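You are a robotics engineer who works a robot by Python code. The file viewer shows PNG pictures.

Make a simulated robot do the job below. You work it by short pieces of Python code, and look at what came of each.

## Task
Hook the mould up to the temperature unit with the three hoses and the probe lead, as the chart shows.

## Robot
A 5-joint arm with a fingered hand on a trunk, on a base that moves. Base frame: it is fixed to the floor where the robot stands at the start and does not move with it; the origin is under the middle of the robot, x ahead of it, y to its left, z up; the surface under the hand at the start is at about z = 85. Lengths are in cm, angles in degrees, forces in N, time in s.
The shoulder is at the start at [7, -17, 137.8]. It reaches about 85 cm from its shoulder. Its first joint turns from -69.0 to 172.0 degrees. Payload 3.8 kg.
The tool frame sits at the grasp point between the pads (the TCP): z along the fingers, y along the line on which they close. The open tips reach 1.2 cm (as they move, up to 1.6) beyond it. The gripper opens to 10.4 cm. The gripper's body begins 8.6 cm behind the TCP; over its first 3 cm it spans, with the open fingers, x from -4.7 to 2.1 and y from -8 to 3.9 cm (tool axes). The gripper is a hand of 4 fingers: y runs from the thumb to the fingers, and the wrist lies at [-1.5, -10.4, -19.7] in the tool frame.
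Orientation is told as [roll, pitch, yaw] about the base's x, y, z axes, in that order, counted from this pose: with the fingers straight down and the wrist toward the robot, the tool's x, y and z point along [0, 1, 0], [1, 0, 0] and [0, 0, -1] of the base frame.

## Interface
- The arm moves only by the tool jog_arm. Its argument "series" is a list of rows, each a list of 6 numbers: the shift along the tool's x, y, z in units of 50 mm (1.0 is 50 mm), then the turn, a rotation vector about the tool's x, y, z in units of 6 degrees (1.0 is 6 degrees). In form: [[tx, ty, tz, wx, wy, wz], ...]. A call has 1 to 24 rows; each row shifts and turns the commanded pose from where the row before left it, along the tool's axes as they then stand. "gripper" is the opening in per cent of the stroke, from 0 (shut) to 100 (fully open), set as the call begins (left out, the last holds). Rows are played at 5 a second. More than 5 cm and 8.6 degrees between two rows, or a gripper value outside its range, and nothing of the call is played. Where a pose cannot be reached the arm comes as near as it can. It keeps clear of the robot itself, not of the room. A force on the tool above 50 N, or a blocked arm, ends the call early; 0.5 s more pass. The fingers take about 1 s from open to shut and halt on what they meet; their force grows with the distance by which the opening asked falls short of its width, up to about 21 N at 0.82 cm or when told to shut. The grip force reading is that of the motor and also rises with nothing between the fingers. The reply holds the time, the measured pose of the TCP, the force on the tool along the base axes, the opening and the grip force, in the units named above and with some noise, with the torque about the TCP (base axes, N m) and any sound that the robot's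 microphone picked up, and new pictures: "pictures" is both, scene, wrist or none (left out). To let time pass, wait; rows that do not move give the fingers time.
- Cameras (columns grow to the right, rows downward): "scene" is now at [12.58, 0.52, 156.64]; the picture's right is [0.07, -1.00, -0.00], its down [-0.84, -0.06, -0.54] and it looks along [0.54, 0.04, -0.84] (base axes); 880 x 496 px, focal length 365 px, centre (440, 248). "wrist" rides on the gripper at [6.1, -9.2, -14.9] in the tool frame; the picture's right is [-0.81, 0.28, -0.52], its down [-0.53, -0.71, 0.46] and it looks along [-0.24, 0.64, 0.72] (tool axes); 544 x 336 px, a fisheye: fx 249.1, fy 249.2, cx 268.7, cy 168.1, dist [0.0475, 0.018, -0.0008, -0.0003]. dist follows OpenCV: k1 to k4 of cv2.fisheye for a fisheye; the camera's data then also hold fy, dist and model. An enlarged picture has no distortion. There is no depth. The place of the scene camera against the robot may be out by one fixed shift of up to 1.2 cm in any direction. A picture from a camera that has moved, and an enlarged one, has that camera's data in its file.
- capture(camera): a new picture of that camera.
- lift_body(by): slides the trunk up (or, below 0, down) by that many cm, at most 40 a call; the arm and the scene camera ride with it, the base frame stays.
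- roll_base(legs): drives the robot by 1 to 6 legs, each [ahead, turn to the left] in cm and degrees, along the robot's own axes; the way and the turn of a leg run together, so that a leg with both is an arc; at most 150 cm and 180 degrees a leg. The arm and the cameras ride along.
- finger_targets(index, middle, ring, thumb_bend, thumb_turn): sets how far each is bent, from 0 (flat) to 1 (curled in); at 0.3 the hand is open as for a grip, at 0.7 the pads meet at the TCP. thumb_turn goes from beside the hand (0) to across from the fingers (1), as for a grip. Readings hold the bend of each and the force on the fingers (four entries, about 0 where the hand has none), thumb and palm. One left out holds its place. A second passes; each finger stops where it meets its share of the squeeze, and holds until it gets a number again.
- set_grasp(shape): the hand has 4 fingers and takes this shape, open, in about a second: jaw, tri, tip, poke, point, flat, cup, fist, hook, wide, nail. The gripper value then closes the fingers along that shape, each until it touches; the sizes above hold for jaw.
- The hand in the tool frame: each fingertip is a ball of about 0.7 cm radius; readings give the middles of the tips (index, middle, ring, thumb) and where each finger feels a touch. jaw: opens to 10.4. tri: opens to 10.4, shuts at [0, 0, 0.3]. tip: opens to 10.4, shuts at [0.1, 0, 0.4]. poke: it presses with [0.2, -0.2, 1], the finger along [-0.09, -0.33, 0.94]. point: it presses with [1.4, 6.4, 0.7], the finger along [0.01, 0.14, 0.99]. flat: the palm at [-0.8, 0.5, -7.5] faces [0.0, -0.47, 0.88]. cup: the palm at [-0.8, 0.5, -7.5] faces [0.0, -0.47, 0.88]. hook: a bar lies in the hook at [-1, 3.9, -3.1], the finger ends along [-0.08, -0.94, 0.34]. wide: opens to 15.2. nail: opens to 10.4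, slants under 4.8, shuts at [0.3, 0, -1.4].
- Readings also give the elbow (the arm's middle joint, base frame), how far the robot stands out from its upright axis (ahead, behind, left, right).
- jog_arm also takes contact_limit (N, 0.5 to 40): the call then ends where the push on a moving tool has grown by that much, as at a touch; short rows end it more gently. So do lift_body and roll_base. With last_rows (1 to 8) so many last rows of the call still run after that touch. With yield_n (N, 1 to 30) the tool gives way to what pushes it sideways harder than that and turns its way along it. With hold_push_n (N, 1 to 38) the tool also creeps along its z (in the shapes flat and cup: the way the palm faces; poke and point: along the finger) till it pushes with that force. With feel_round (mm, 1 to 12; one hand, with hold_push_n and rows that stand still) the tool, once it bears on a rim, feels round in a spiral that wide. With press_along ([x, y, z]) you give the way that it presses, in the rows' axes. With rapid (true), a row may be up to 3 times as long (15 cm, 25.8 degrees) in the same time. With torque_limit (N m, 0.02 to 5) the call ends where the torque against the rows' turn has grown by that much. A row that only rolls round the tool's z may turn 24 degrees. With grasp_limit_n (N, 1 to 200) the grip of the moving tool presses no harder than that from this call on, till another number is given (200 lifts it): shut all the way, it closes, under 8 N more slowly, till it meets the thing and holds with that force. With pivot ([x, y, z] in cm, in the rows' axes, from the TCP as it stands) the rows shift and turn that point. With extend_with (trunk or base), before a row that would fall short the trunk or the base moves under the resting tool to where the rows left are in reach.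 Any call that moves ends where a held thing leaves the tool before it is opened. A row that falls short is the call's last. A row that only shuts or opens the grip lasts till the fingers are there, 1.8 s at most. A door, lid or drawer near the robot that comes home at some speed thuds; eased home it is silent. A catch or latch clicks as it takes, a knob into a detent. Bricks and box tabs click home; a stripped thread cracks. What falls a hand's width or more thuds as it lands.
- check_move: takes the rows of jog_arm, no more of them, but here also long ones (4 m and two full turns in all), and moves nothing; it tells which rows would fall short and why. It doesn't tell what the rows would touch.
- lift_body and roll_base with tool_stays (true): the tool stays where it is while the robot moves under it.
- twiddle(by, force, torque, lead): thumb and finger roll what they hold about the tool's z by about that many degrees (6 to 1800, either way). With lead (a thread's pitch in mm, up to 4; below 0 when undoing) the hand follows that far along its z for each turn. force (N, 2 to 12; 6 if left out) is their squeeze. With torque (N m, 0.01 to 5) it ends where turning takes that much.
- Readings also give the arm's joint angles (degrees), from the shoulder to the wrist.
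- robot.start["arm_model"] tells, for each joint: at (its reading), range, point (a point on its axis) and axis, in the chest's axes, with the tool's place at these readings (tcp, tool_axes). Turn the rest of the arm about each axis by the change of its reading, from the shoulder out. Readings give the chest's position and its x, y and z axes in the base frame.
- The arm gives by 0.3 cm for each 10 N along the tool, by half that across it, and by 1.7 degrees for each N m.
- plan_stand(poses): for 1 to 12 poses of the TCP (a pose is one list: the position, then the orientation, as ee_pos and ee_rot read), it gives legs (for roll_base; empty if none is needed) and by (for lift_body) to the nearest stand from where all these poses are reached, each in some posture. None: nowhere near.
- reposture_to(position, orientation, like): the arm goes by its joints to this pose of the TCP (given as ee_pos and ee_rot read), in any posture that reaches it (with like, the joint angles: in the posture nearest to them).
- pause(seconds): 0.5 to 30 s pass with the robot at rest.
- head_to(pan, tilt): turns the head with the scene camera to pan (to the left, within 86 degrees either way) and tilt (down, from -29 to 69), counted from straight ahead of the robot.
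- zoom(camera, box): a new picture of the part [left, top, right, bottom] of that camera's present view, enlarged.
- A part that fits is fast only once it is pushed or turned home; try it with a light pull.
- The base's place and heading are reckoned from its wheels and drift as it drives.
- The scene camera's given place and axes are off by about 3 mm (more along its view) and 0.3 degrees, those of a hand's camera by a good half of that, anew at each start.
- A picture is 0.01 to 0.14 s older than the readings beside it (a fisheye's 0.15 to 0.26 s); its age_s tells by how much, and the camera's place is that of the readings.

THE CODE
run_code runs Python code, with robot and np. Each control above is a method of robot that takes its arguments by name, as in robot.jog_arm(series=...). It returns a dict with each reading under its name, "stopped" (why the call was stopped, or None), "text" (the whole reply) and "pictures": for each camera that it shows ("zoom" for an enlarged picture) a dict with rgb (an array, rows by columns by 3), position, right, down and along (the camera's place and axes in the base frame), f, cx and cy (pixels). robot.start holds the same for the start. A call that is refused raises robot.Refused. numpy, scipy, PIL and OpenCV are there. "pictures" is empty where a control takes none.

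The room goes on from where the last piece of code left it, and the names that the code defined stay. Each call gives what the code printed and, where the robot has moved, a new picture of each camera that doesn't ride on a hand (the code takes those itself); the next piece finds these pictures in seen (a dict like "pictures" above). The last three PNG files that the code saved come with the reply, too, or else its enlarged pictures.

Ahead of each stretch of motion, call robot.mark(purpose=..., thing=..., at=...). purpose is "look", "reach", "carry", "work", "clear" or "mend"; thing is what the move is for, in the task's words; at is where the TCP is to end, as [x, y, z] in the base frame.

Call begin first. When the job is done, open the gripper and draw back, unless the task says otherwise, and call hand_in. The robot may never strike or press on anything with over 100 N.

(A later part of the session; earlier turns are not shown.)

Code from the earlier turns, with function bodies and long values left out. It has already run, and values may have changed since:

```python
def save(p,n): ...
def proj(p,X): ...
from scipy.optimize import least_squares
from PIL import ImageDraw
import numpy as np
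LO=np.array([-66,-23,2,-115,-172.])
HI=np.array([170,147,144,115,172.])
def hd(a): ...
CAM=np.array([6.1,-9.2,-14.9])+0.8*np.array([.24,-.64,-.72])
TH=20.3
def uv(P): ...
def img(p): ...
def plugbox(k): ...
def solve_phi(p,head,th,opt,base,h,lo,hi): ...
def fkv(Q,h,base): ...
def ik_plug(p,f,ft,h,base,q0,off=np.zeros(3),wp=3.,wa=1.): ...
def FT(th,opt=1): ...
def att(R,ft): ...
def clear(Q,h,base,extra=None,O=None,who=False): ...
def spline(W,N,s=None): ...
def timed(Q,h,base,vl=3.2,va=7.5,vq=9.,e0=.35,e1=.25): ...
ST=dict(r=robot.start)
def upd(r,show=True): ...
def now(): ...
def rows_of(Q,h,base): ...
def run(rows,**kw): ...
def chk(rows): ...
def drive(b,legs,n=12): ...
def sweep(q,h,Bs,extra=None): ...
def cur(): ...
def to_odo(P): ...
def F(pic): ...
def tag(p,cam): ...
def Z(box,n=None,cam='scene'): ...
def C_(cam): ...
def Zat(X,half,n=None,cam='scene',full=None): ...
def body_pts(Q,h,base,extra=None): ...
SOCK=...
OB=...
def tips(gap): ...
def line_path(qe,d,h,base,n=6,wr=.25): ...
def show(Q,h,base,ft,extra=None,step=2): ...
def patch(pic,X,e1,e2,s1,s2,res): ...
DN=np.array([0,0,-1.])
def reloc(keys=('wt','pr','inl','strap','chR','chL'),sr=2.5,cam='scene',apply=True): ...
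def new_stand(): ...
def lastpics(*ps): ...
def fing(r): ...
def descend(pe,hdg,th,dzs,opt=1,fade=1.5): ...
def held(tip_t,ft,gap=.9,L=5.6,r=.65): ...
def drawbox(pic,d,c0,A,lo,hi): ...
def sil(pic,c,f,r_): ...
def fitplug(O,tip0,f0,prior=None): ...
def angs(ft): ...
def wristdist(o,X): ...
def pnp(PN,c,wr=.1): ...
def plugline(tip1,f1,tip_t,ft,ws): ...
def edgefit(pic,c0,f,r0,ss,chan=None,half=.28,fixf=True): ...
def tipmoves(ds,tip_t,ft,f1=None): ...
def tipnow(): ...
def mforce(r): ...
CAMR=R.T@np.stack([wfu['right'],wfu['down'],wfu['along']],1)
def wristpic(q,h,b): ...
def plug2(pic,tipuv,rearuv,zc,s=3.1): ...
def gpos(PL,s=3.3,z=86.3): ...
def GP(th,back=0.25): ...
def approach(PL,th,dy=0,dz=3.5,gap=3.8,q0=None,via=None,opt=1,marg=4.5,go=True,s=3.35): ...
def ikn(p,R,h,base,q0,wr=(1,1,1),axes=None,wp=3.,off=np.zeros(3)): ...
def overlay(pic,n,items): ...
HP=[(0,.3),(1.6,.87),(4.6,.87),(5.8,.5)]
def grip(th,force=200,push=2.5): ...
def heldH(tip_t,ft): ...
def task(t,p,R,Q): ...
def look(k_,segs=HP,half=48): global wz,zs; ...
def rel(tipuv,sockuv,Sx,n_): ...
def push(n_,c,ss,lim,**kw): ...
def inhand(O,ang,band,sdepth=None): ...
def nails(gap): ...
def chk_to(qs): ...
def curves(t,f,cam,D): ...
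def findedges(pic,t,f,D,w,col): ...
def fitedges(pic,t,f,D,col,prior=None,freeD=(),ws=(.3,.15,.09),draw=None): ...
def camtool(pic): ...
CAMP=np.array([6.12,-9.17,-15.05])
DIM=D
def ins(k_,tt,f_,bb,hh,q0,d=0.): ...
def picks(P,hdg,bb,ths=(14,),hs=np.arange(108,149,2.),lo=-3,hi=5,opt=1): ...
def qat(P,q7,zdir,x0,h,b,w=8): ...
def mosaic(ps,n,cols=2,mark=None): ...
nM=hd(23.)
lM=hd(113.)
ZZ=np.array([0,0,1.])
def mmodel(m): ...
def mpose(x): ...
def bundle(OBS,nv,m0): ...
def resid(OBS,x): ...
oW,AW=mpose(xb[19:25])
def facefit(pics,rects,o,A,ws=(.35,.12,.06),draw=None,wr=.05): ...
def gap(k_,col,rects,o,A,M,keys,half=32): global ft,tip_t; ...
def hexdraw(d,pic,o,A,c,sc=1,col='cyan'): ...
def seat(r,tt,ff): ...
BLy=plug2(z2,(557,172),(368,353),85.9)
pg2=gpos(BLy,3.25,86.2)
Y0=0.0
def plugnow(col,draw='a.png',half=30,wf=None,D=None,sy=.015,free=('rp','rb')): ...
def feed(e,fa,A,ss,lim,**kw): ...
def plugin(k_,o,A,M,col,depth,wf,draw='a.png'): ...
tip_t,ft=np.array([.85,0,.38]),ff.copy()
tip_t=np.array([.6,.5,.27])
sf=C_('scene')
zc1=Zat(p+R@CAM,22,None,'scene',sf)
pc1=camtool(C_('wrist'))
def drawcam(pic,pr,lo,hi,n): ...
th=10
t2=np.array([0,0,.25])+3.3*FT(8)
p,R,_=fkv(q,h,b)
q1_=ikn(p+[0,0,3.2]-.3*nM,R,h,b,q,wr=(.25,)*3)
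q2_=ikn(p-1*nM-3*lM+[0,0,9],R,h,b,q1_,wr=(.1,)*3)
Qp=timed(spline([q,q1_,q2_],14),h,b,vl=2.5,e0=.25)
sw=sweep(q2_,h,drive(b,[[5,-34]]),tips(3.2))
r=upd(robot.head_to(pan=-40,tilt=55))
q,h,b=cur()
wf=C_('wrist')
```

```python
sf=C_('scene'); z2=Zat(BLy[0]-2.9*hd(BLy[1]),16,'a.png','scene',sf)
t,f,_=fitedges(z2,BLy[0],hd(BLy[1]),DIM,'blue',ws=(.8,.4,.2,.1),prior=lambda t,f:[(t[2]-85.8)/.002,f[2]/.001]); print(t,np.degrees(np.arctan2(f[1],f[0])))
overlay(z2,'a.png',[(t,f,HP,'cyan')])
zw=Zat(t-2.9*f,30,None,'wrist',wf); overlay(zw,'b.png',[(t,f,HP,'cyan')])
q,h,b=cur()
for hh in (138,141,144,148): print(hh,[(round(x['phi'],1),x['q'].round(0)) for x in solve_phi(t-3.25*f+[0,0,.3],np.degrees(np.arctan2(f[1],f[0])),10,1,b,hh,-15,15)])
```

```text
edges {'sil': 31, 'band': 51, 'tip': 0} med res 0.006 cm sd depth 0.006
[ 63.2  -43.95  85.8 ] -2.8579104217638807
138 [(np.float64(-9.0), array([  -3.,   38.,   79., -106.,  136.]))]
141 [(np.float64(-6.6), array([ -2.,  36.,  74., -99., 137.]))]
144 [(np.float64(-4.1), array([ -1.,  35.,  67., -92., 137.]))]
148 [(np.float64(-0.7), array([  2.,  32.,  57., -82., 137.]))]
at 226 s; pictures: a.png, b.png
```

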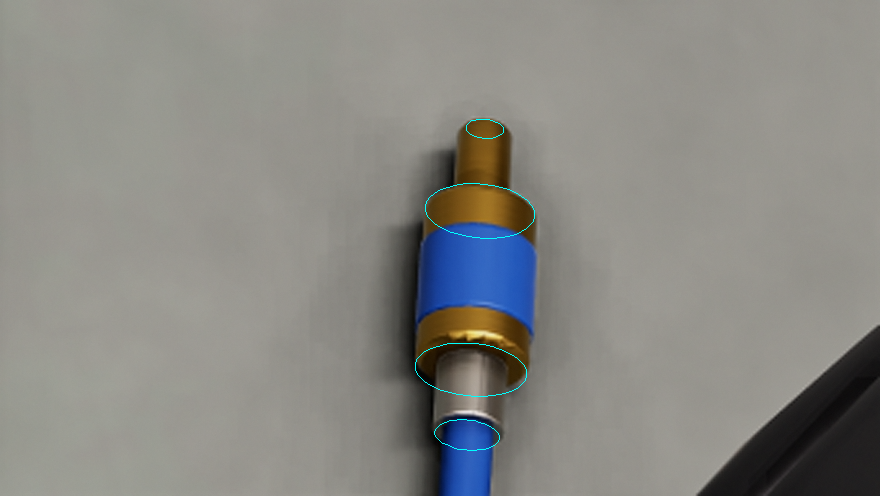

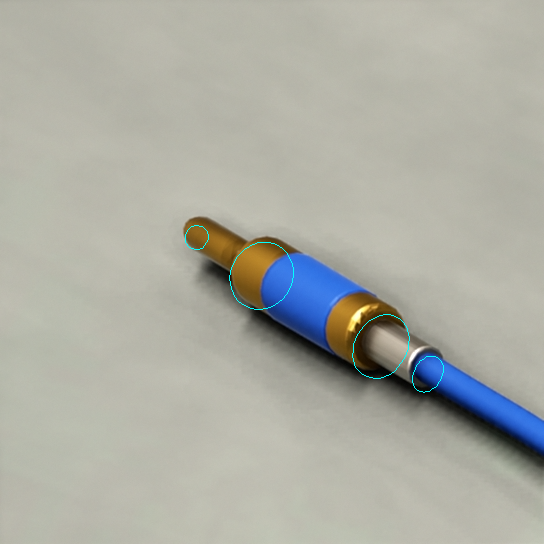

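```python
PL=(t.copy(),np.degrees(np.arctan2(f[1],f[0])))
r=upd(robot.lift_body(by=-3.4))
Qp,qg=approach(PL,10,dz=3.2,gap=3.3,q0=[-1,35,67,-92,137],s=3.25); q,h,b=cur()
r=run(rows_of(Qp,h,b)+[[0]*6]*3)
def lying(PL,col,zc=85.82):
    wf=C_('wrist'); z=Zat(PL[0]-2.6*hd(PL[1]),46,None,'wrist',wf); p,R=camtool(z); dc=p-fkv(*cur())[0]
    t,f,_=fitedges(z,PL[0],hd(PL[1]),DIM,col,ws=(.7,.35,.15,.09),prior=lambda t,f:[(t[2]-dc[2]-85.9)/.04,f[2]/.006],draw='a.png'); a=np.degrees(np.arctan2(f[1],f[0]))
    print('plug',t,round(a,1),round(f[2],3),'cam-fk',dc,'in tool',R.T@(t-p)); return t-dc,a
PLw=lying(PL,'blue')
```

```text
t 226.6 stop None pos [31.95, -32.79, 95.34] rot [4.8, 17.5, -92.4] F [0.1, -0.8, 0.3] gap 3.28 gf 0.1 q [ -34.6   16.   133.7 -113.2  151.7] base [  0.27 -28.88  49.49] h 144.59
grasp [ -0.66  34.47  66.49 -91.48 137.33] [-2.9  0.  -4. ] {'table': (2.4, (13,))}
0 [ -35.   16.  134. -113.  152.] [ 31.4 -32.8  95.3] [-1.3 -5.  17.5] 6.7
4 [ -27.   26.  119. -108.  148.] [ 41.1 -35.4  92.5] [4.  0.5 9.6] 4.6
8 [ -13.   34.   96. -106.  142.] [ 52.8 -40.2  91.3] [ 1.8  1.  -3. ] 5.1
12 [ -3.  36.  74. -98. 138.] [ 60.  -43.8  89.5] [-2.5  0.9 -6.3] 3.2
{'table': (3.2, (12, 18)), 'plateR': (4.6, (5, 1))}
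13
t 230.3 stop None pos [60.54, -43.67, 89.46] rot [10.9, -6.1, -92.2] F [0.2, 1.1, -0.2] gap 3.28 gf 0.0 q [ -2.8  36.4  73.9 -97.9 137.7] base [  0.3  -28.89  49.49] h 144.6
    ['mean force: [-0.01, -0.07, 0.0]', "joints allow a turn about the tool's z of: [0.0, 0.0]"]
  edges {'sil': 40, 'band': 34, 'tip': 5} med res 0.005 cm sd depth 0.046
plug [ 63.18 -44.08  85.74] -3.2 0.014 cam-fk [ 0.23 -0.01 -0.15] in tool [ 2.23 -0.27  4.04]
at 230 s; pictures: scene, a.png
```

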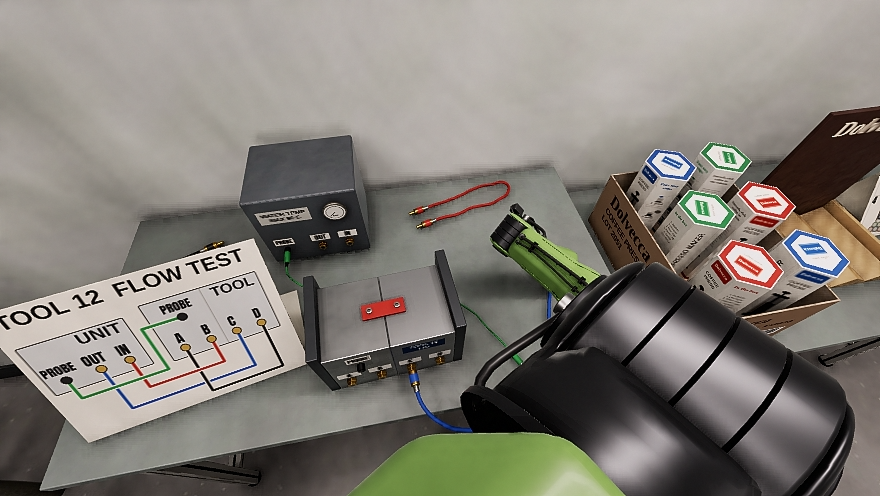

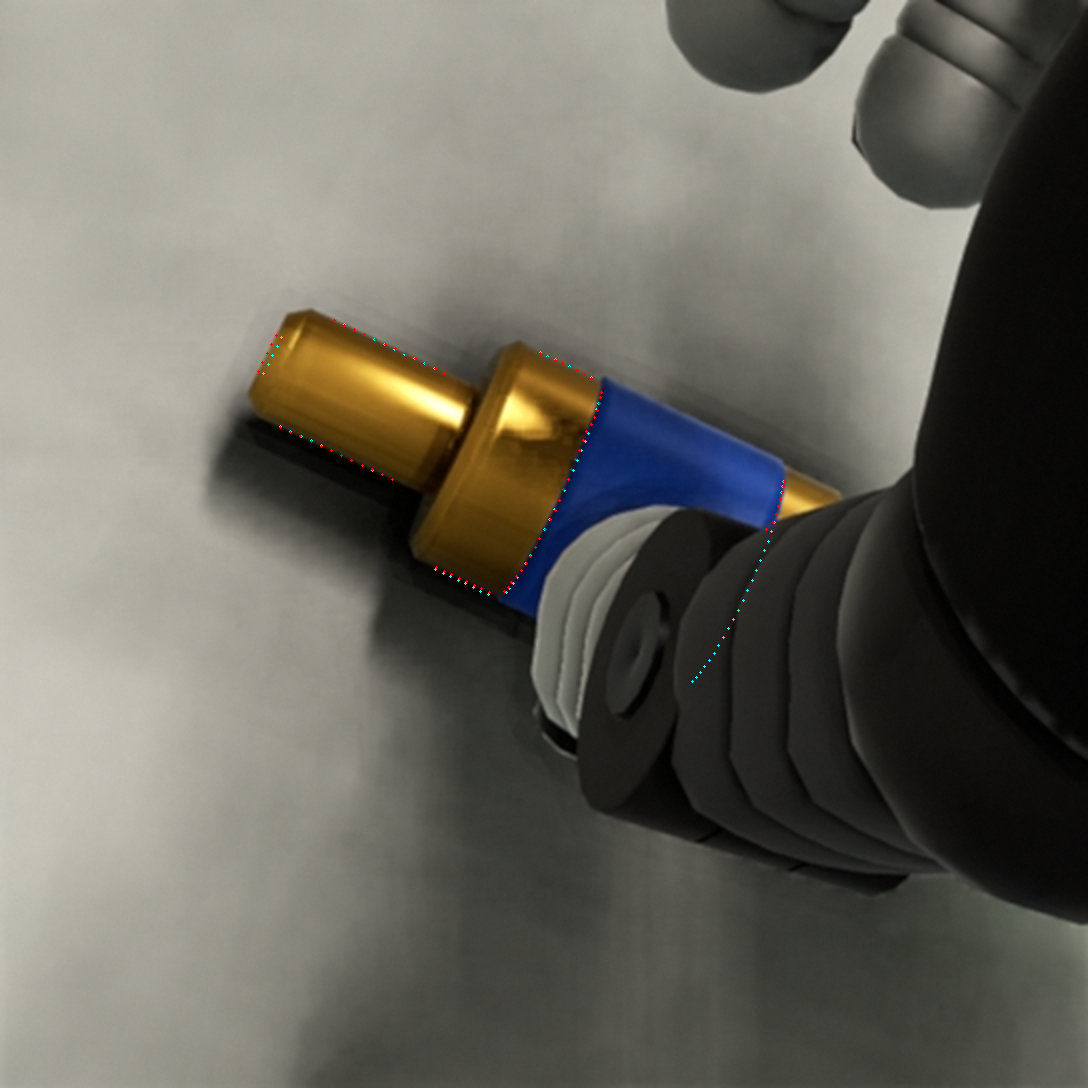

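```python
def take(PLw,th,col,s=3.33,press=5.5):
    global tip_t,ft,Y0
    pe=gpos(PLw,s,85.95); z0=fkv(*cur())[0][2]-85.95
    r=run(descend(pe,PLw[1],th,[x for x in (2.9,2.2,1.5,1.0,.7,.45,.2,0) if x<z0-.2]),contact_limit=3); fing(r)
    q,h,b=cur(); p,R,_=fkv(q,h,b); dn=[float(x) for x in R.T@DN]
    r=upd(robot.jog_arm(series=[[0]*6]*5,hold_push_n=press,press_along=dn)); fing(r)
    wf=C_('wrist'); z=Zat(PLw[0]-2.6*hd(PLw[1]),50,None,'wrist',wf); p,R=camtool(z); dc=p-fkv(*cur())[0]
    t_,f_,_=fitedges(z,PLw[0]+dc,hd(PLw[1]),DIM,col,prior=lambda t,f:[f[2]/.006],draw='b.png'); tip_t,ft=R.T@(t_-p),R.T@f_; print('plug in tool',tip_t,angs(ft),'z',t_[2]); seat(r,tip_t,ft)
    return dn
def shut(dn,col,press=4.5):
    global tip_t,ft,Y0
    r=upd(robot.jog_arm(series=[[0]*6]*6,gripper=0,grasp_limit_n=200,hold_push_n=press,press_along=dn)); fing(r)
    tt,ff,_,_=plugnow(col,sy=None,free=()); seat(r,tt,ff); print('  y at pinch',(tt-3.3*ff)[1]); return r,tt,ff
dn=take(PLw,10,'blue')
```

```text
t 232.6 stop stopped in row 8: the force on the tool changed by as much as was asked; the commanded pose now lies on the row's line, as far along as the tool got pos [60.19, -43.48, 86.33] rot [10.3, -4.1, -92.7] F [0.0, -0.1, 1.6] gap 3.31 gf 0.0 q [ -1.4  34.5  67.6 -92.  138. ] base [  0.27 -28.89  49.49] h 144.6
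    ['touch: [-, -, -, [-0.57, -2.55, 1.08]]', "joints allow a turn about the tool's z of: [0.0, 0.0]", "stopped in row 8: the force on the tool changed by as much as was asked; the commanded pose now lies on the row's line, as far along as the tool got"]
   tips [[0.89, 2.34, 0.42], [-0.91, 2.32, 0.43], [-2.49, -0.68, -5.65], [-0.02, -2.39, 0.22]] ff [0.0, 0.0, 0.0, 0.0, 1.3, 0.0] bend [0.57, 0.57, 0.95, 0.57, 1.0]
t 234.1 stop None pos [60.1, -43.51, 86.29] rot [10.3, -4.0, -92.7] F [-1.3, -1.4, 5.2] gap 3.24 gf 0.0 q [ -1.3  34.4  67.5 -91.9 138. ] base [  0.16 -29.01  49.49] h 144.42
    ['mean force: [-0.94, -0.25, 5.58]', 'touch: [-, -, -, [-0.41, -2.46, 1.09]]', "joints allow a turn about the tool's z of: [0.0, 0.0]"]
   tips [[0.89, 2.34, 0.42], [-0.91, 2.32, 0.43], [-2.49, -0.68, -5.65], [0.01, -2.35, 0.31]] ff [0.0, 0.0, 0.0, 0.0, 5.3, 0.0] bend [0.57, 0.57, 0.95, 0.57, 1.0]
  edges {'sil': 40, 'band': 52, 'tip': 5} med res 0.003 cm sd depth 0.020
plug in tool [ 3.31 -0.08  0.95] [ 9.7 -0.7] z 85.98381850988213
  seat: tip z minus axis z (index, middle, thumb) [-0.11  0.2  -0.07] distance [2.39 2.35 2.32] s [2.5  4.28 3.33]
at 234 s; pictures: scene, b.png
```

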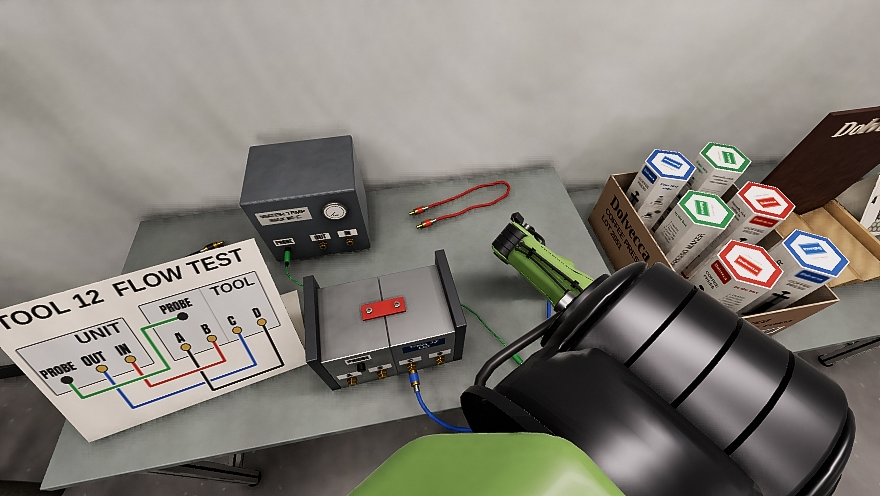

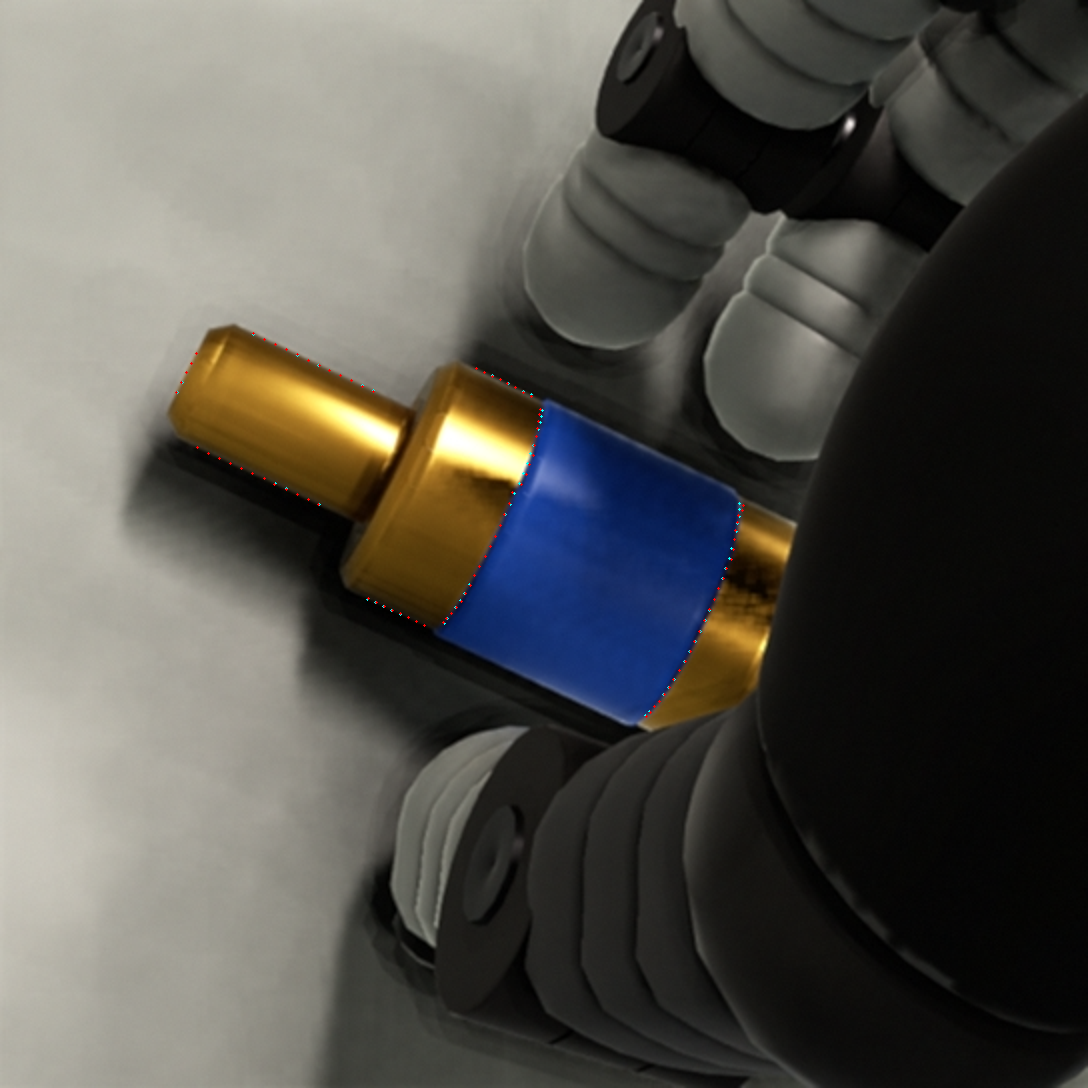

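```python
q,h,b=cur(); p,R,_=fkv(q,h,b)
for th_ in (10,8,6,4):
    print(th_,[(dy,float(att(fkv(ik_plug(p,hd(PLw[1]+dy),FT(th_),h,b,q),h,b)[1],FT(th_))[2])) for dy in (-4,0,4)])
```

```text
10 [(-4, -4.8), (0, -4.2), (4, -3.6)]
8 [(-4, -5.6), (0, -5.0), (4, -4.4)]
6 [(-4, -6.4), (0, -5.7), (4, -5.1)]
4 [(-4, -7.0), (0, -6.3), (4, -5.7)]
at 234 s; pictures: none, as the robot has not moved
```

```python
r,tt,ff=shut(dn,'blue',press=5.5)
```

```text
t 236.4 stop None pos [60.13, -43.55, 86.26] rot [10.5, -4.0, -92.8] F [-0.6, 0.5, 4.8] gap 0.99 gf 21.0 q [ -1.4  34.4  67.5 -91.7 138.2] base [  0.18 -28.98  49.49] h 144.42
    ['mean force: [0.04, 0.85, 4.31]', 'touch: [[0.85, 0.7, 0.46], [-0.75, 0.7, 0.28], -, [0.06, -1.13, 0.31]]', "joints allow a turn about the tool's z of: [0.0, 0.0]"]
   tips [[0.98, 1.15, 0.39], [-0.82, 1.16, 0.44], [-2.51, -0.47, -6.48], [-0.07, -1.6, 0.3]] ff [12.7, 10.1, 0.0, 0.1, 22.4, 0.1] bend [0.67, 0.67, 1.0, 0.64, 1.0]
  edges {'sil': 40, 'band': 27, 'tip': 5} med res 0.003 cm sd depth 0.028
  in hand [ 3.13 -0.34  0.88] [ 9.7 -2.7] was [ 3.31 -0.08  0.95] [ 9.7 -0.7] {}
  seat: tip z minus axis z (index, middle, thumb) [-0.11  0.24 -0.05] distance [1.39 1.34 1.41] s [2.27 4.03 3.19]
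  y at pinch -0.18879721312192677
at 236 s; pictures: scene, a.png
```

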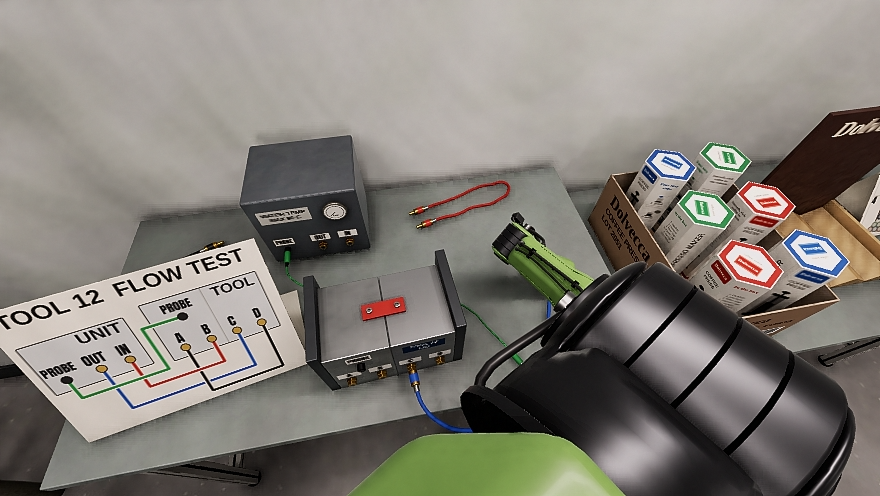

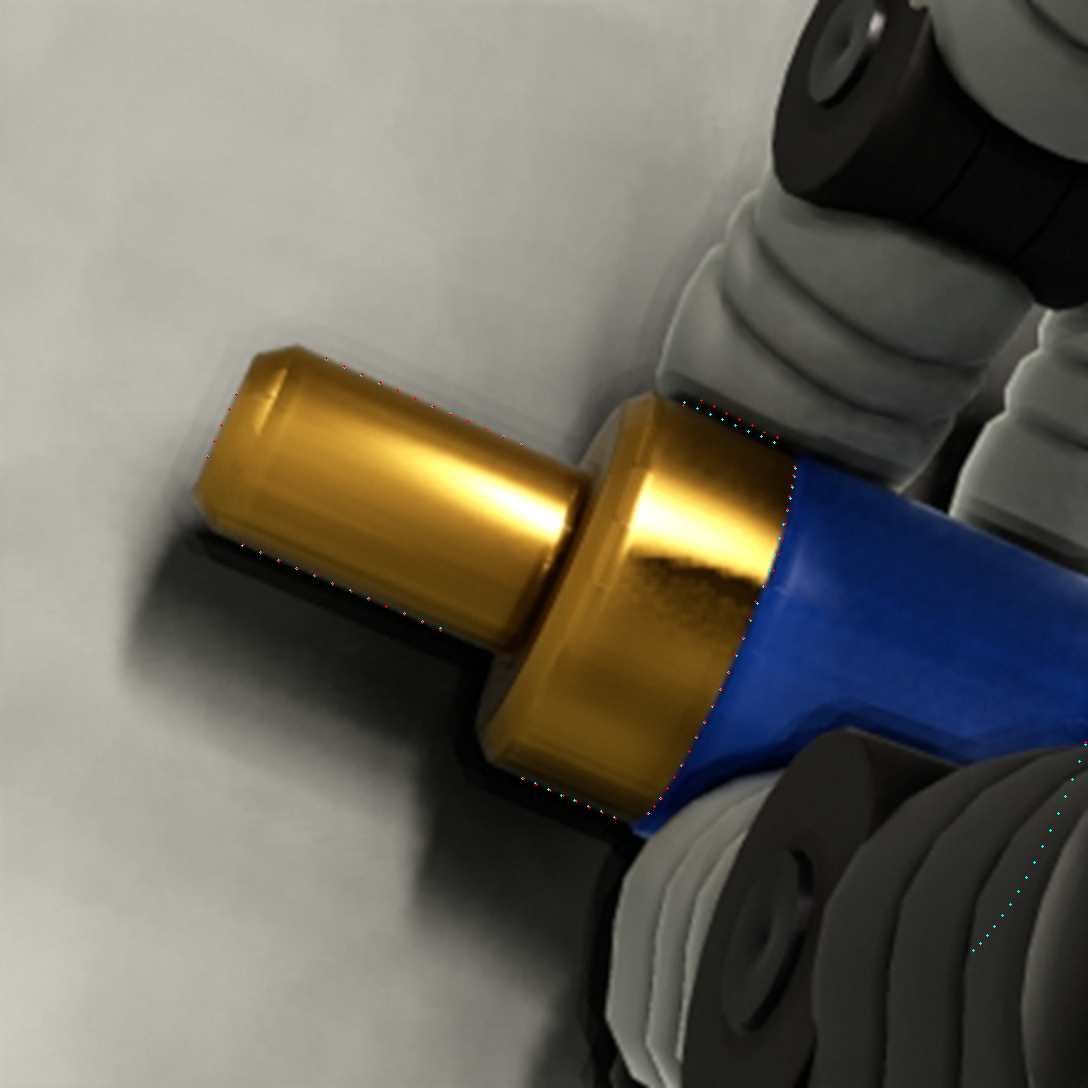

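```python
tip_t,ft=tt,ff; ex=heldH(tip_t,ft); Y0=float((tt-3.3*ff)[1])
wf=C_('wrist'); REFBOX=[205,165,315,275]; REF=Z(REFBOX,None,'wrist'); REFP=(tt.copy(),ff.copy())
nU=hd(19.75); lU=hd(109.75); oU=SOCK['OUT'][0].copy(); AU=np.stack([nU,lU,ZZ],1)
def umodel(yi=-6.5,yp=8.5,wc=5.5,ww=5.5,w0=9.5,w1=13.5):
    M={'OUT':np.zeros(3),'IN':np.array([0,yi,0.]),'UP':np.array([0,yp,0.])}
    rc=lambda y,w,z0,z1:[np.array(x,float) for x in ([1.2,y+w,z1],[1.2,y-w,z1],[1.2,y-w,z0],[1.2,y+w,z0])]
    return M,[(rc(y,2.2,1.55,3.74),1) for y in (0,yi,yp)]+[(rc(wc,ww,w0,w1),1)]
MU,RU=umodel(); sf=C_('scene')
SU1={k:Zat(oU+AU@(MU[k]+[.6,0,1.3]),12,None,'scene',sf) for k in ('UP','OUT','IN')}; SU1['W']=Zat(oU+AU@[1.2,5.5,11.5],22,None,'scene',sf)
o3,A3=facefit(list(SU1.values()),RU[:3],oU,AU,ws=(.5,.25,.12,.06))
mosaic(SU1,'a.png',2,mark=lambda k:[o3+A3@MU[j] for j in MU]+[o3+A3@c for C,_ in RU for c in C]+[o3+A3@[1.2,y,17.1] for y in (0,5,10)])
```

```text
face: n 148 med 0.003 offset [ 0.24  0.09 -0.29 -0.1   0.63  0.  ] sd [0.03 0.01 0.04]
880 496
at 236 s; pictures: a.png
```

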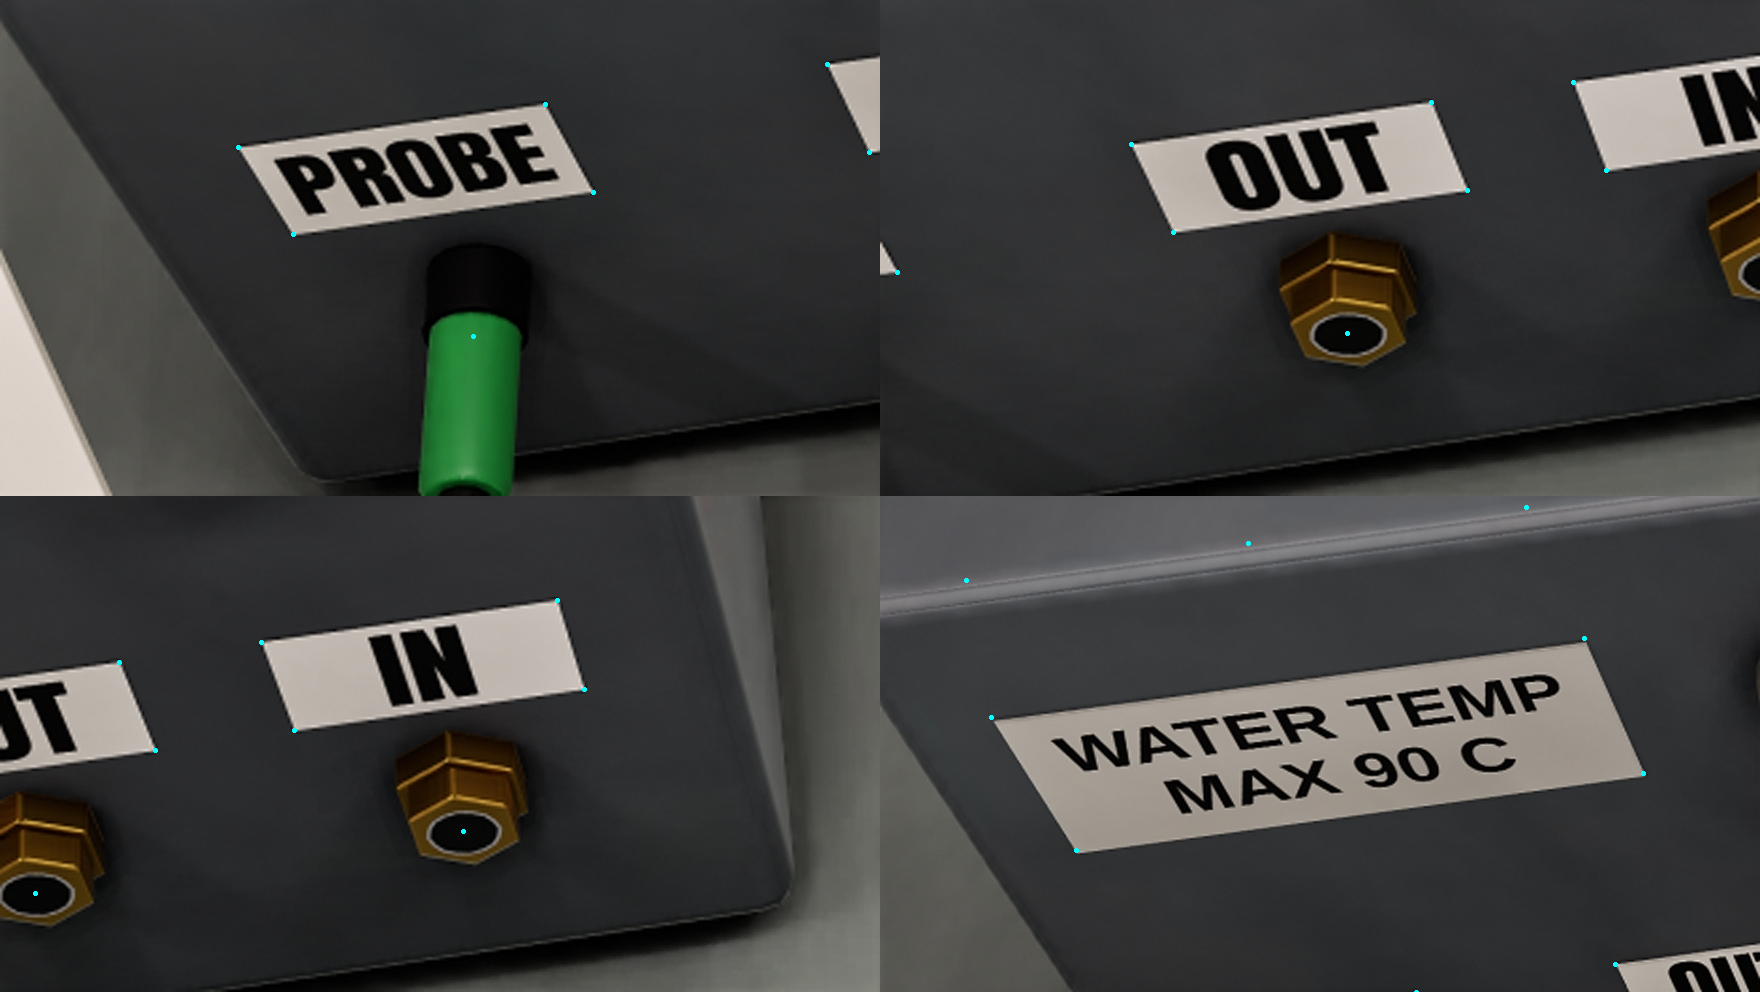

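```python
MU,RU=umodel(w0=9.47,w1=13.45); facefit(list(SU1.values()),RU,oU,AU)
q,h,b=cur(); p0,R0_,_=fkv(q,h,b); bO=drive(b,[[0,15]])[-1]
qO,ph,e=ins('OUT',tip_t,ft,bO,h,[36,12,47,-83,131],-1.2); print('OUT pre',qO,ph,clear(qO,h,bO,ex,who=True)); print(ins('OUT',tip_t,ft,bO,h,qO,1.2))
qa=ikn(p0+[0,0,2.],R0_,h,b,q,wr=(.25,)*3); qb=ikn(p0+[-1.,.3,8],R0_,h,b,qa,wr=(.1,)*3)
qe=qat(np.array([51,-33,124.]),135,np.array([.45,.35,-.82]),np.array([10,20,120,-100.]),h,b,2)
qm=qat(np.array([55,-40,108.]),137,np.array([.3,.15,-.94]),(qb+qe)[:4]/2,h,b,1)
Qp=timed(spline([q,qa,qb,qm,qe],30,s=[0,2,8,23,41]),h,b,vl=2.8,e0=.2); show(Qp,h,b,ft,ex,2)
pe=fkv(qe,h,bO)[0]; print('after turn',pe,att(fkv(qe,h,bO)[1],ft)); Crear=SOCK['C'][0]-4.2*nM
print('hose span',[round(float(np.linalg.norm(x-Crear)),1) for x in fkv(Qp,h,b)[0][::3]],np.linalg.norm(pe-Crear))
chk(rows_of(Qp,h,b))
```

```text
face: n 180 med 0.003 offset [ 0.27  0.1  -0.32 -0.01  0.37  0.08] sd [0.01 0.   0.01]
OUT pre [ 33.07  11.77  51.77 -85.36 135.45] 29.8 {'table': (4.2, (17,)), 'plateL': (4.7, (2,)), 'unit': (0.9, (5,)), 'gauge': (3.5, (5,)), 'chart': (3.2, (0,)), 'sOUT': (1.2, (19,)), 'sIN': (3.2, (11,))}
(array([ 38.82,  12.74,  41.07, -80.33, 133.88]), np.float64(29.7), np.float64(1.707760305845826e-05))
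0 [ -1.  34.  68. -92. 138.] [ 59.6 -43.9  86.2] [-0.4  0.6 -3.9] -0.2
2 [ -3.  36.  74. -98. 139.] [ 59.5 -43.8  88.9] [-0.2  1.3 -5.9] 2.6
4 [  -7.   39.   87. -109.  140.] [ 58.6 -43.6  94.1] [ 0.4  2.6 -9.4] 7.8
6 [ -15.   45.  102. -114.  139.] [ 58.  -44.   99.6] [  9.    5.6 -12.7] 10.9
8 [ -25.   53.  117. -113.  138.] [ 56.9 -42.9 104.3] [ 23.7   7.  -15.3] 13.5
10 [ -32.   60.  130. -111.  137.] [ 55.1 -40.2 107.8] [ 38.5   6.5 -16.1] 15.9
12 [ -35.   68.  139. -110.  136.] [ 54.2 -36.4 111.7] [ 51.2   7.2 -16.9] 15.8
14 [ -31.   72.  141. -110.  135.] [ 56.4 -33.8 115.7] [ 55.6  11.1 -20.1] 17.4
16 [ -27.   74.  140. -111.  135.] [ 58.4 -32.7 118.4] [ 56.1  14.3 -22.7] 19.2
17 [ -26.   74.  140. -111.  135.] [ 59.  -32.5 119.1] [ 56.2  15.2 -23.4] 19.8
{'table': (-0.2, (0, 21))}
after turn [ 57.85 -17.03 119.15] [ 71.2  15.2 -23.4]
hose span [41.9, 41.2, 41.9, 41.2, 39.7, 43.8] 42.23260693476333
every row is in reach
fingertips at the last pose, as now bent (base frame): [[61.2, -32.1, 119.6], [60.4, -33.5, 118.9], [54.6, -34.4, 123.3], [58.9, -31.2, 118.3]]
at 236 s; pictures: scene
```

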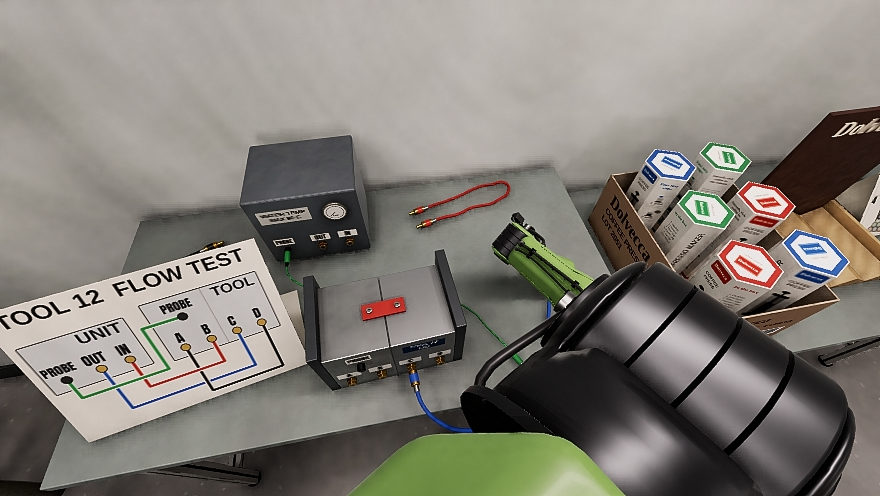

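```python
def qpos(P,qref,h,b,w=(1,1,.6,.5,1),wq=.03,fdir=None,wf_=5):
    def f(x):
        p,R,_=fkv(x,h,b); r=[p-P,wq*np.array(w)*(x-qref)]
        if fdir is not None: r.append(wf_*(R@ft-fdir))
        return np.concatenate(r)
    return least_squares(f,np.clip(qref,LO+5.1,HI-5.1),bounds=(LO+5,HI-5)).x
qref=np.array([15,20,100,-85,136.])
for P_,bb in (([58,-40,108],b),([56,-32,126],b),([53,0,120],bO),([52.5,9,103],bO)):
    x=qpos(np.array(P_,float),qref,h,bb); p,R,k=fkv(x,h,bb); print(x.round(0),p.round(1),att(R,ft),R[:,2].round(2),'El',k['El'].round(0),'W',k['W'].round(0),'span',np.linalg.norm(p-2.6*R@ft-Crear).round(1),clear(x,h,bb,ex,who=True))
```

```text
[ -27.   59.  124. -110.  134.] [ 58.1 -39.9 107.8] [ 36.3   7.3 -16.6] [ 0.41 -0.07 -0.91] El [ 36. -58. 127.] W [ 44. -31. 122.] span 41.6 {}
[  -6.   66.  139. -110.   37.] [ 60.3 -31.5 123.9] [100.1 -52.2 -24.6] [ 0.46 -0.55 -0.7 ] El [ 42. -54. 131.] W [ 42. -26. 136.] span 51.7 {}
[  10.   32.  132. -110.  137.] [ 53.   0. 120.] [32.  38.2 31.1] [ 0.32  0.75 -0.58] El [ 38. -31. 117.] W [ 39.  -9. 135.] span 40.4 {}
[ 13.  17.  98. -87. 136.] [ 52.5   9.  103. ] [25.8 23.7 41.2] [ 0.14  0.76 -0.63] El [ 31. -25. 113.] W [ 43.  -0. 121.] span 35.8 {'plateL': (5.6, (4,)), 'plateR': (5.6, (27,)), 'unit': (3.6, (19,)), 'gauge': (3.0, (19,))}
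at 236 s; pictures: none, as the robot has not moved
```

```python
for P_ in ([57,-30,131],[60,-30,130]):
  for q2_ in (20,30,40,50):
    for q7 in (100,137,165):
        f=lambda x: np.r_[fkv(np.array([x[0],q2_,x[1],x[2],q7]),h,b)[0]-P_]
        s=least_squares(f,[10,120,-60],bounds=([-60,30,-110],[160,140,110])); x=np.array([s.x[0],q2_,s.x[1],s.x[2],q7]); p,R,k=fkv(x,h,b)
        if s.cost<.5: print(P_,x.round(0),att(R,ft),R[:,2].round(2),'El',k['El'].round(0),'W',k['W'].round(0),'span',np.linalg.norm(p-2.6*R@ft-Crear).round(1))
```

```text
at 236 s; pictures: none, as the robot has not moved
```

```python
G=np.stack(np.meshgrid(np.arange(-40,90,3.),np.arange(0,100,3.),np.arange(90,141,3.),np.arange(-110,0,4.),[137.],indexing='ij'),-1).reshape(-1,5)
pp,RR,kk=fkv(G,h,b)
for P_ in ([57,-30,131],[62,-30,130],[66,-30,128],[55,-22,130],[60,-20,128],[50,-12,130],[64,-40,124]):
    d=np.linalg.norm(pp-P_,axis=1); i=np.argsort(d)[:400]; i=i[d[i]<max(2.,d[i[0]]+.5)]; j=i[G[i,1].argmin()]
    print(P_,round(d[i[0]],1),G[j],pp[j].round(0),att(RR[j],ft),'El',kk['El'][j].round(0),'span',np.linalg.norm(pp[j]-2.6*RR[j]@ft-Crear).round(1))
```

```text
[57, -30, 131] 7.5 [  -4.   69.  138. -110.  137.] [ 64. -27. 129.] [ 51.1  38.9 -17.6] El [ 42. -54. 132.] span 52.6
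[62, -30, 130] 2.5 [ -10.   75.  138. -110.  137.] [ 64. -28. 128.] [ 55.8  32.5 -24.8] El [ 43. -55. 135.] span 52.9
[66, -30, 128] 0.4 [  -1.   66.  129. -110.  137.] [ 67. -29. 127.] [ 40.6  38.3 -14.4] El [ 42. -53. 131.] span 54.1
[55, -22, 130] 7.4 [  11.   45.  138. -110.  137.] [ 61. -18. 128.] [26.3 49.6 20.3] El [ 40. -45. 121.] span 48.5
[60, -20, 128] 1.7 [   8.   48.  138. -110.  137.] [ 61. -19. 127.] [30.1 47.8 14.2] El [ 40. -47. 122.] span 48.1
[50, -12, 130] 4.5 [-16.  72. 138. -42. 137.] [ 51.  -8. 128.] [114.2  52.8 -15.6] El [ 42. -56. 134.] span 44.4
[64, -40, 124] 3.8 [ -28.   84.  126. -110.  137.] [ 67. -38. 122.] [ 51.8  11.4 -37.4] El [ 43. -56. 140.] span 54.4
at 236 s; pictures: none, as the robot has not moved
```

```python
qb=ikn(p0+[.3,.3,6.5],R0_,h,b,qa,wr=(.1,)*3); qm=np.array([-6,50,109,-110,139.]); qe=np.array([8,48,136,-109,137.])
Qp=timed(spline([q,qa,qb,qm,qe],30,s=[0,2,6.5,25,48]),h,b,vl=2.6,e0=.2); Qp[:,3]=np.maximum(Qp[:,3],-112); show(Qp,h,b,ft,ex,2)
pp,RR,_=fkv(Qp,h,b); print('span',np.linalg.norm(pp-2.6*RR@ft-Crear,axis=1).round(0))
rows=rows_of(Qp,h,b); chk(rows)
robot.mark(purpose='carry',thing='blue hose',at=to_odo(fkv(qO,h,bO)[0]))
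r=run(rows+[[0]*6]*2); fing(r)
wf=C_('wrist'); save(wf,'w.png'); Z(REFBOX,'a.png','wrist'); save(REF,'b.png')
```

```text
0 [ -1.  34.  68. -92. 138.] [ 59.6 -43.9  86.2] [-0.4  0.6 -3.9] -0.2
2 [ -3.  36.  74. -97. 139.] [ 59.6 -43.9  88.7] [-0.1  1.2 -5.7] 2.4
4 [  -4.   39.   83. -106.  138.] [ 60.  -43.5  93.6] [ 0.5  2.5 -8.6] 7.3
6 [  -5.   43.   91. -111.  138.] [ 61.5 -42.5  98.5] [ 3.4  6.3 -9.4] 11.0
8 [  -6.   46.   99. -112.  138.] [ 63.3 -40.5 102.8] [ 8.4 11.8 -8.4] 13.5
10 [  -6.   49.  106. -111.  139.] [ 64.8 -37.6 106.8] [14.1 17.7 -6.3] 15.9
12 [  -5.   51.  113. -109.  139.] [ 65.5 -34.  110.4] [19.  23.4 -3.5] 17.4
14 [  -3.   51.  119. -109.  139.] [ 65.5 -30.3 113.9] [22.8 28.7 -0.1] 17.5
16 [  -0.   51.  124. -109.  138.] [ 64.9 -26.7 117.5] [25.6 34.1  3.8] 18.4
18 [   3.   50.  129. -109.  138.] [ 63.9 -23.3 121.3] [27.7 39.6  8.1] 19.4
20 [   6.   49.  134. -109.  137.] [ 62.8 -20.8 124.7] [29.  44.5 11.9] 21.2
22 [   8.   48.  136. -109.  137.] [ 62.1 -19.6 126.5] [29.5 47.2 14. ] 22.4
{'table': (-0.2, (0, 21))}
span [40. 40. 40. 40. 40. 41. 41. 42. 43. 43. 44. 44. 44. 45. 45. 45. 45. 46. 46. 47. 47. 48. 48.]
every row is in reach
fingertips at the last pose, as now bent (base frame): [[64.3, -19.7, 126.8], [63.5, -20.2, 125.3], [57.3, -23.1, 128.0], [62.3, -17.9, 126.5]]
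t 241.4 stop None pos [62.91, -19.27, 126.35] rot [56.6, 9.7, -54.1] F [-1.3, -0.6, -1.4] gap 0.82 gf 20.6 q [   8.5   47.6  135.2 -109.1  136.5] base [  0.38 -29.03  49.49] h 144.56
    ['mean force: [-0.26, -0.43, -0.93]', 'touch: [[0.97, 0.69, 0.51], [-0.96, 0.7, 0.31], -, [0.14, -1.13, 0.34]]', "joints allow a turn about the tool's z of: [0.0, 0.0]"]
   tips [[0.94, 1.06, 0.42], [-0.87, 1.06, 0.5], [-2.55, -0.39, -6.54], [0.06, -1.51, 0.33]] ff [11.4, 9.7, 0.0, 0.1, 21.3, 0.0] bend [0.66, 0.67, 1.0, 0.65, 1.0]
at 241 s; pictures: scene, w.png, a.png, b.png
```

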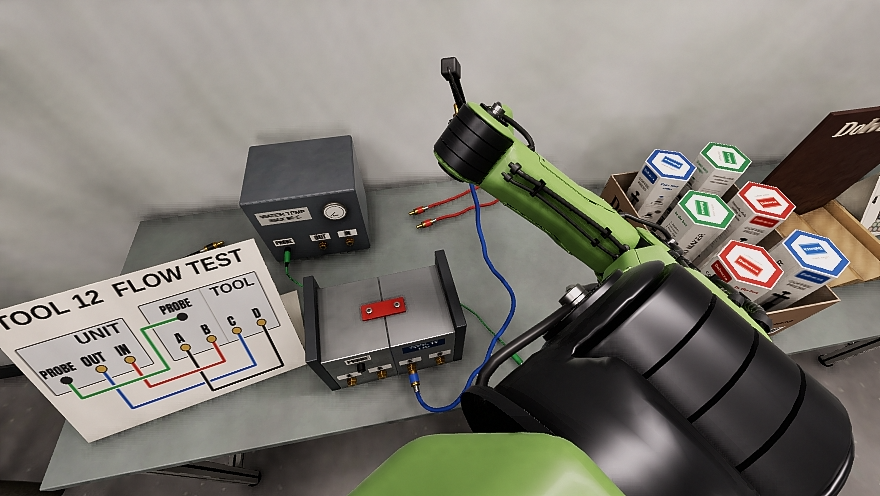

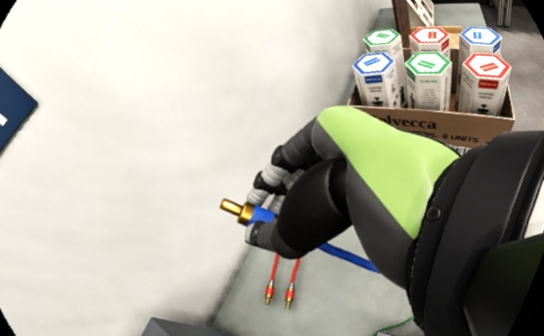

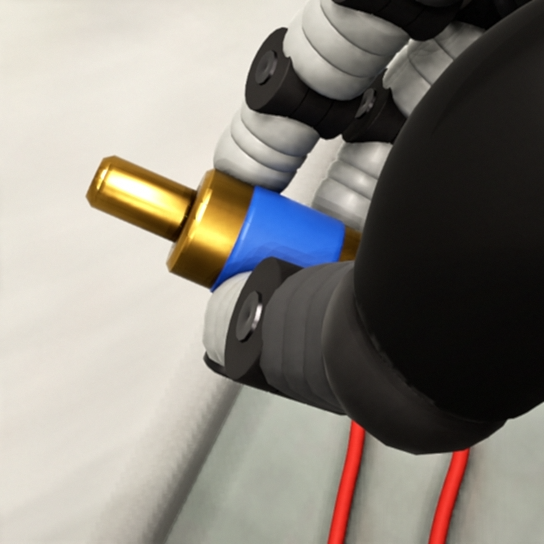

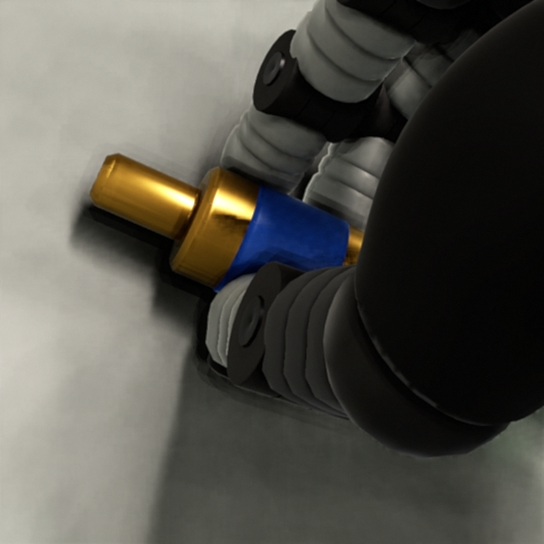

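```python
tt,ff,_,_=plugnow('blue',sy=None,free=(),draw=None); seat(r,tt,ff); tt,ff,_,_=plugnow('blue'); seat(r,tt,ff)
zh=Z([330,160,600,430],'b.png'); print(ST['r']['text'])
```

```text
edges {'sil': 40, 'band': 36, 'tip': 5} med res 0.003 cm sd depth 0.034
  in hand [ 3.12 -0.27  1.11] [11.5 -1.6] was [ 3.13 -0.34  0.88] [ 9.7 -2.7] {}
  seat: tip z minus axis z (index, middle, thumb) [-0.23  0.2  -0.16] distance [1.28 1.23 1.34] s [2.32 4.07 3.12]
  edges {'sil': 40, 'band': 36, 'tip': 5} med res 0.002 cm sd depth 0.017
  in hand [ 3.13 -0.28  1.09] [11.7 -1.5] was [ 3.13 -0.34  0.88] [ 9.7 -2.7] {'rp': 0.439, 'rb': 0.892}
  seat: tip z minus axis z (index, middle, thumb) [-0.2   0.23 -0.13] distance [1.3  1.25 1.32] s [2.32 4.07 3.13]
time_s: 241.4
ee_pos: [62.91, -19.27, 126.35]
ee_rot: [56.6, 9.7, -54.1]
force: [-1.3, -0.6, -1.4]
mean force: [-0.26, -0.43, -0.93]
torque: [0.04, -0.01, 0.01]
finger_gap: 0.82
gripper_force: 20.6
shape: tri
bend: [0.66, 0.67, 1.0, 0.65, 1.0]
finger forces: [11.4, 9.7, 0.0, 0.1, 21.3, 0.0]
fingertips: [[0.94, 1.06, 0.42], [-0.87, 1.06, 0.5], [-2.55, -0.39, -6.54], [0.06, -1.51, 0.33]]
touch: [[0.97, 0.69, 0.51], [-0.96, 0.7, 0.31], -, [0.14, -1.13, 0.34]]
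joint angles: [8.5, 47.6, 0.0, 135.2, 0.0, -109.1, 136.5]
elbow: [41.15, -46.4, 122.45]
joints allow a turn about the tool's z of: [0.0, 0.0]
trunk travel left (down, up): [-89.8, 4.2]
robot x, y, heading: [0.12, -29.3, 49.4]
stands out: [50.1, 27.2, 30.9, 50.0]
chest position: [0.38, -29.03, 144.56]
chest axes: [[0.6496, 0.7603, -0.0001], [-0.7603, 0.6496, 0.0002], [0.0003, -0.0001, 1.0]]
head pan, tilt: [-40.0, 55.0]
at 241 s; pictures: a.png, b.png
```

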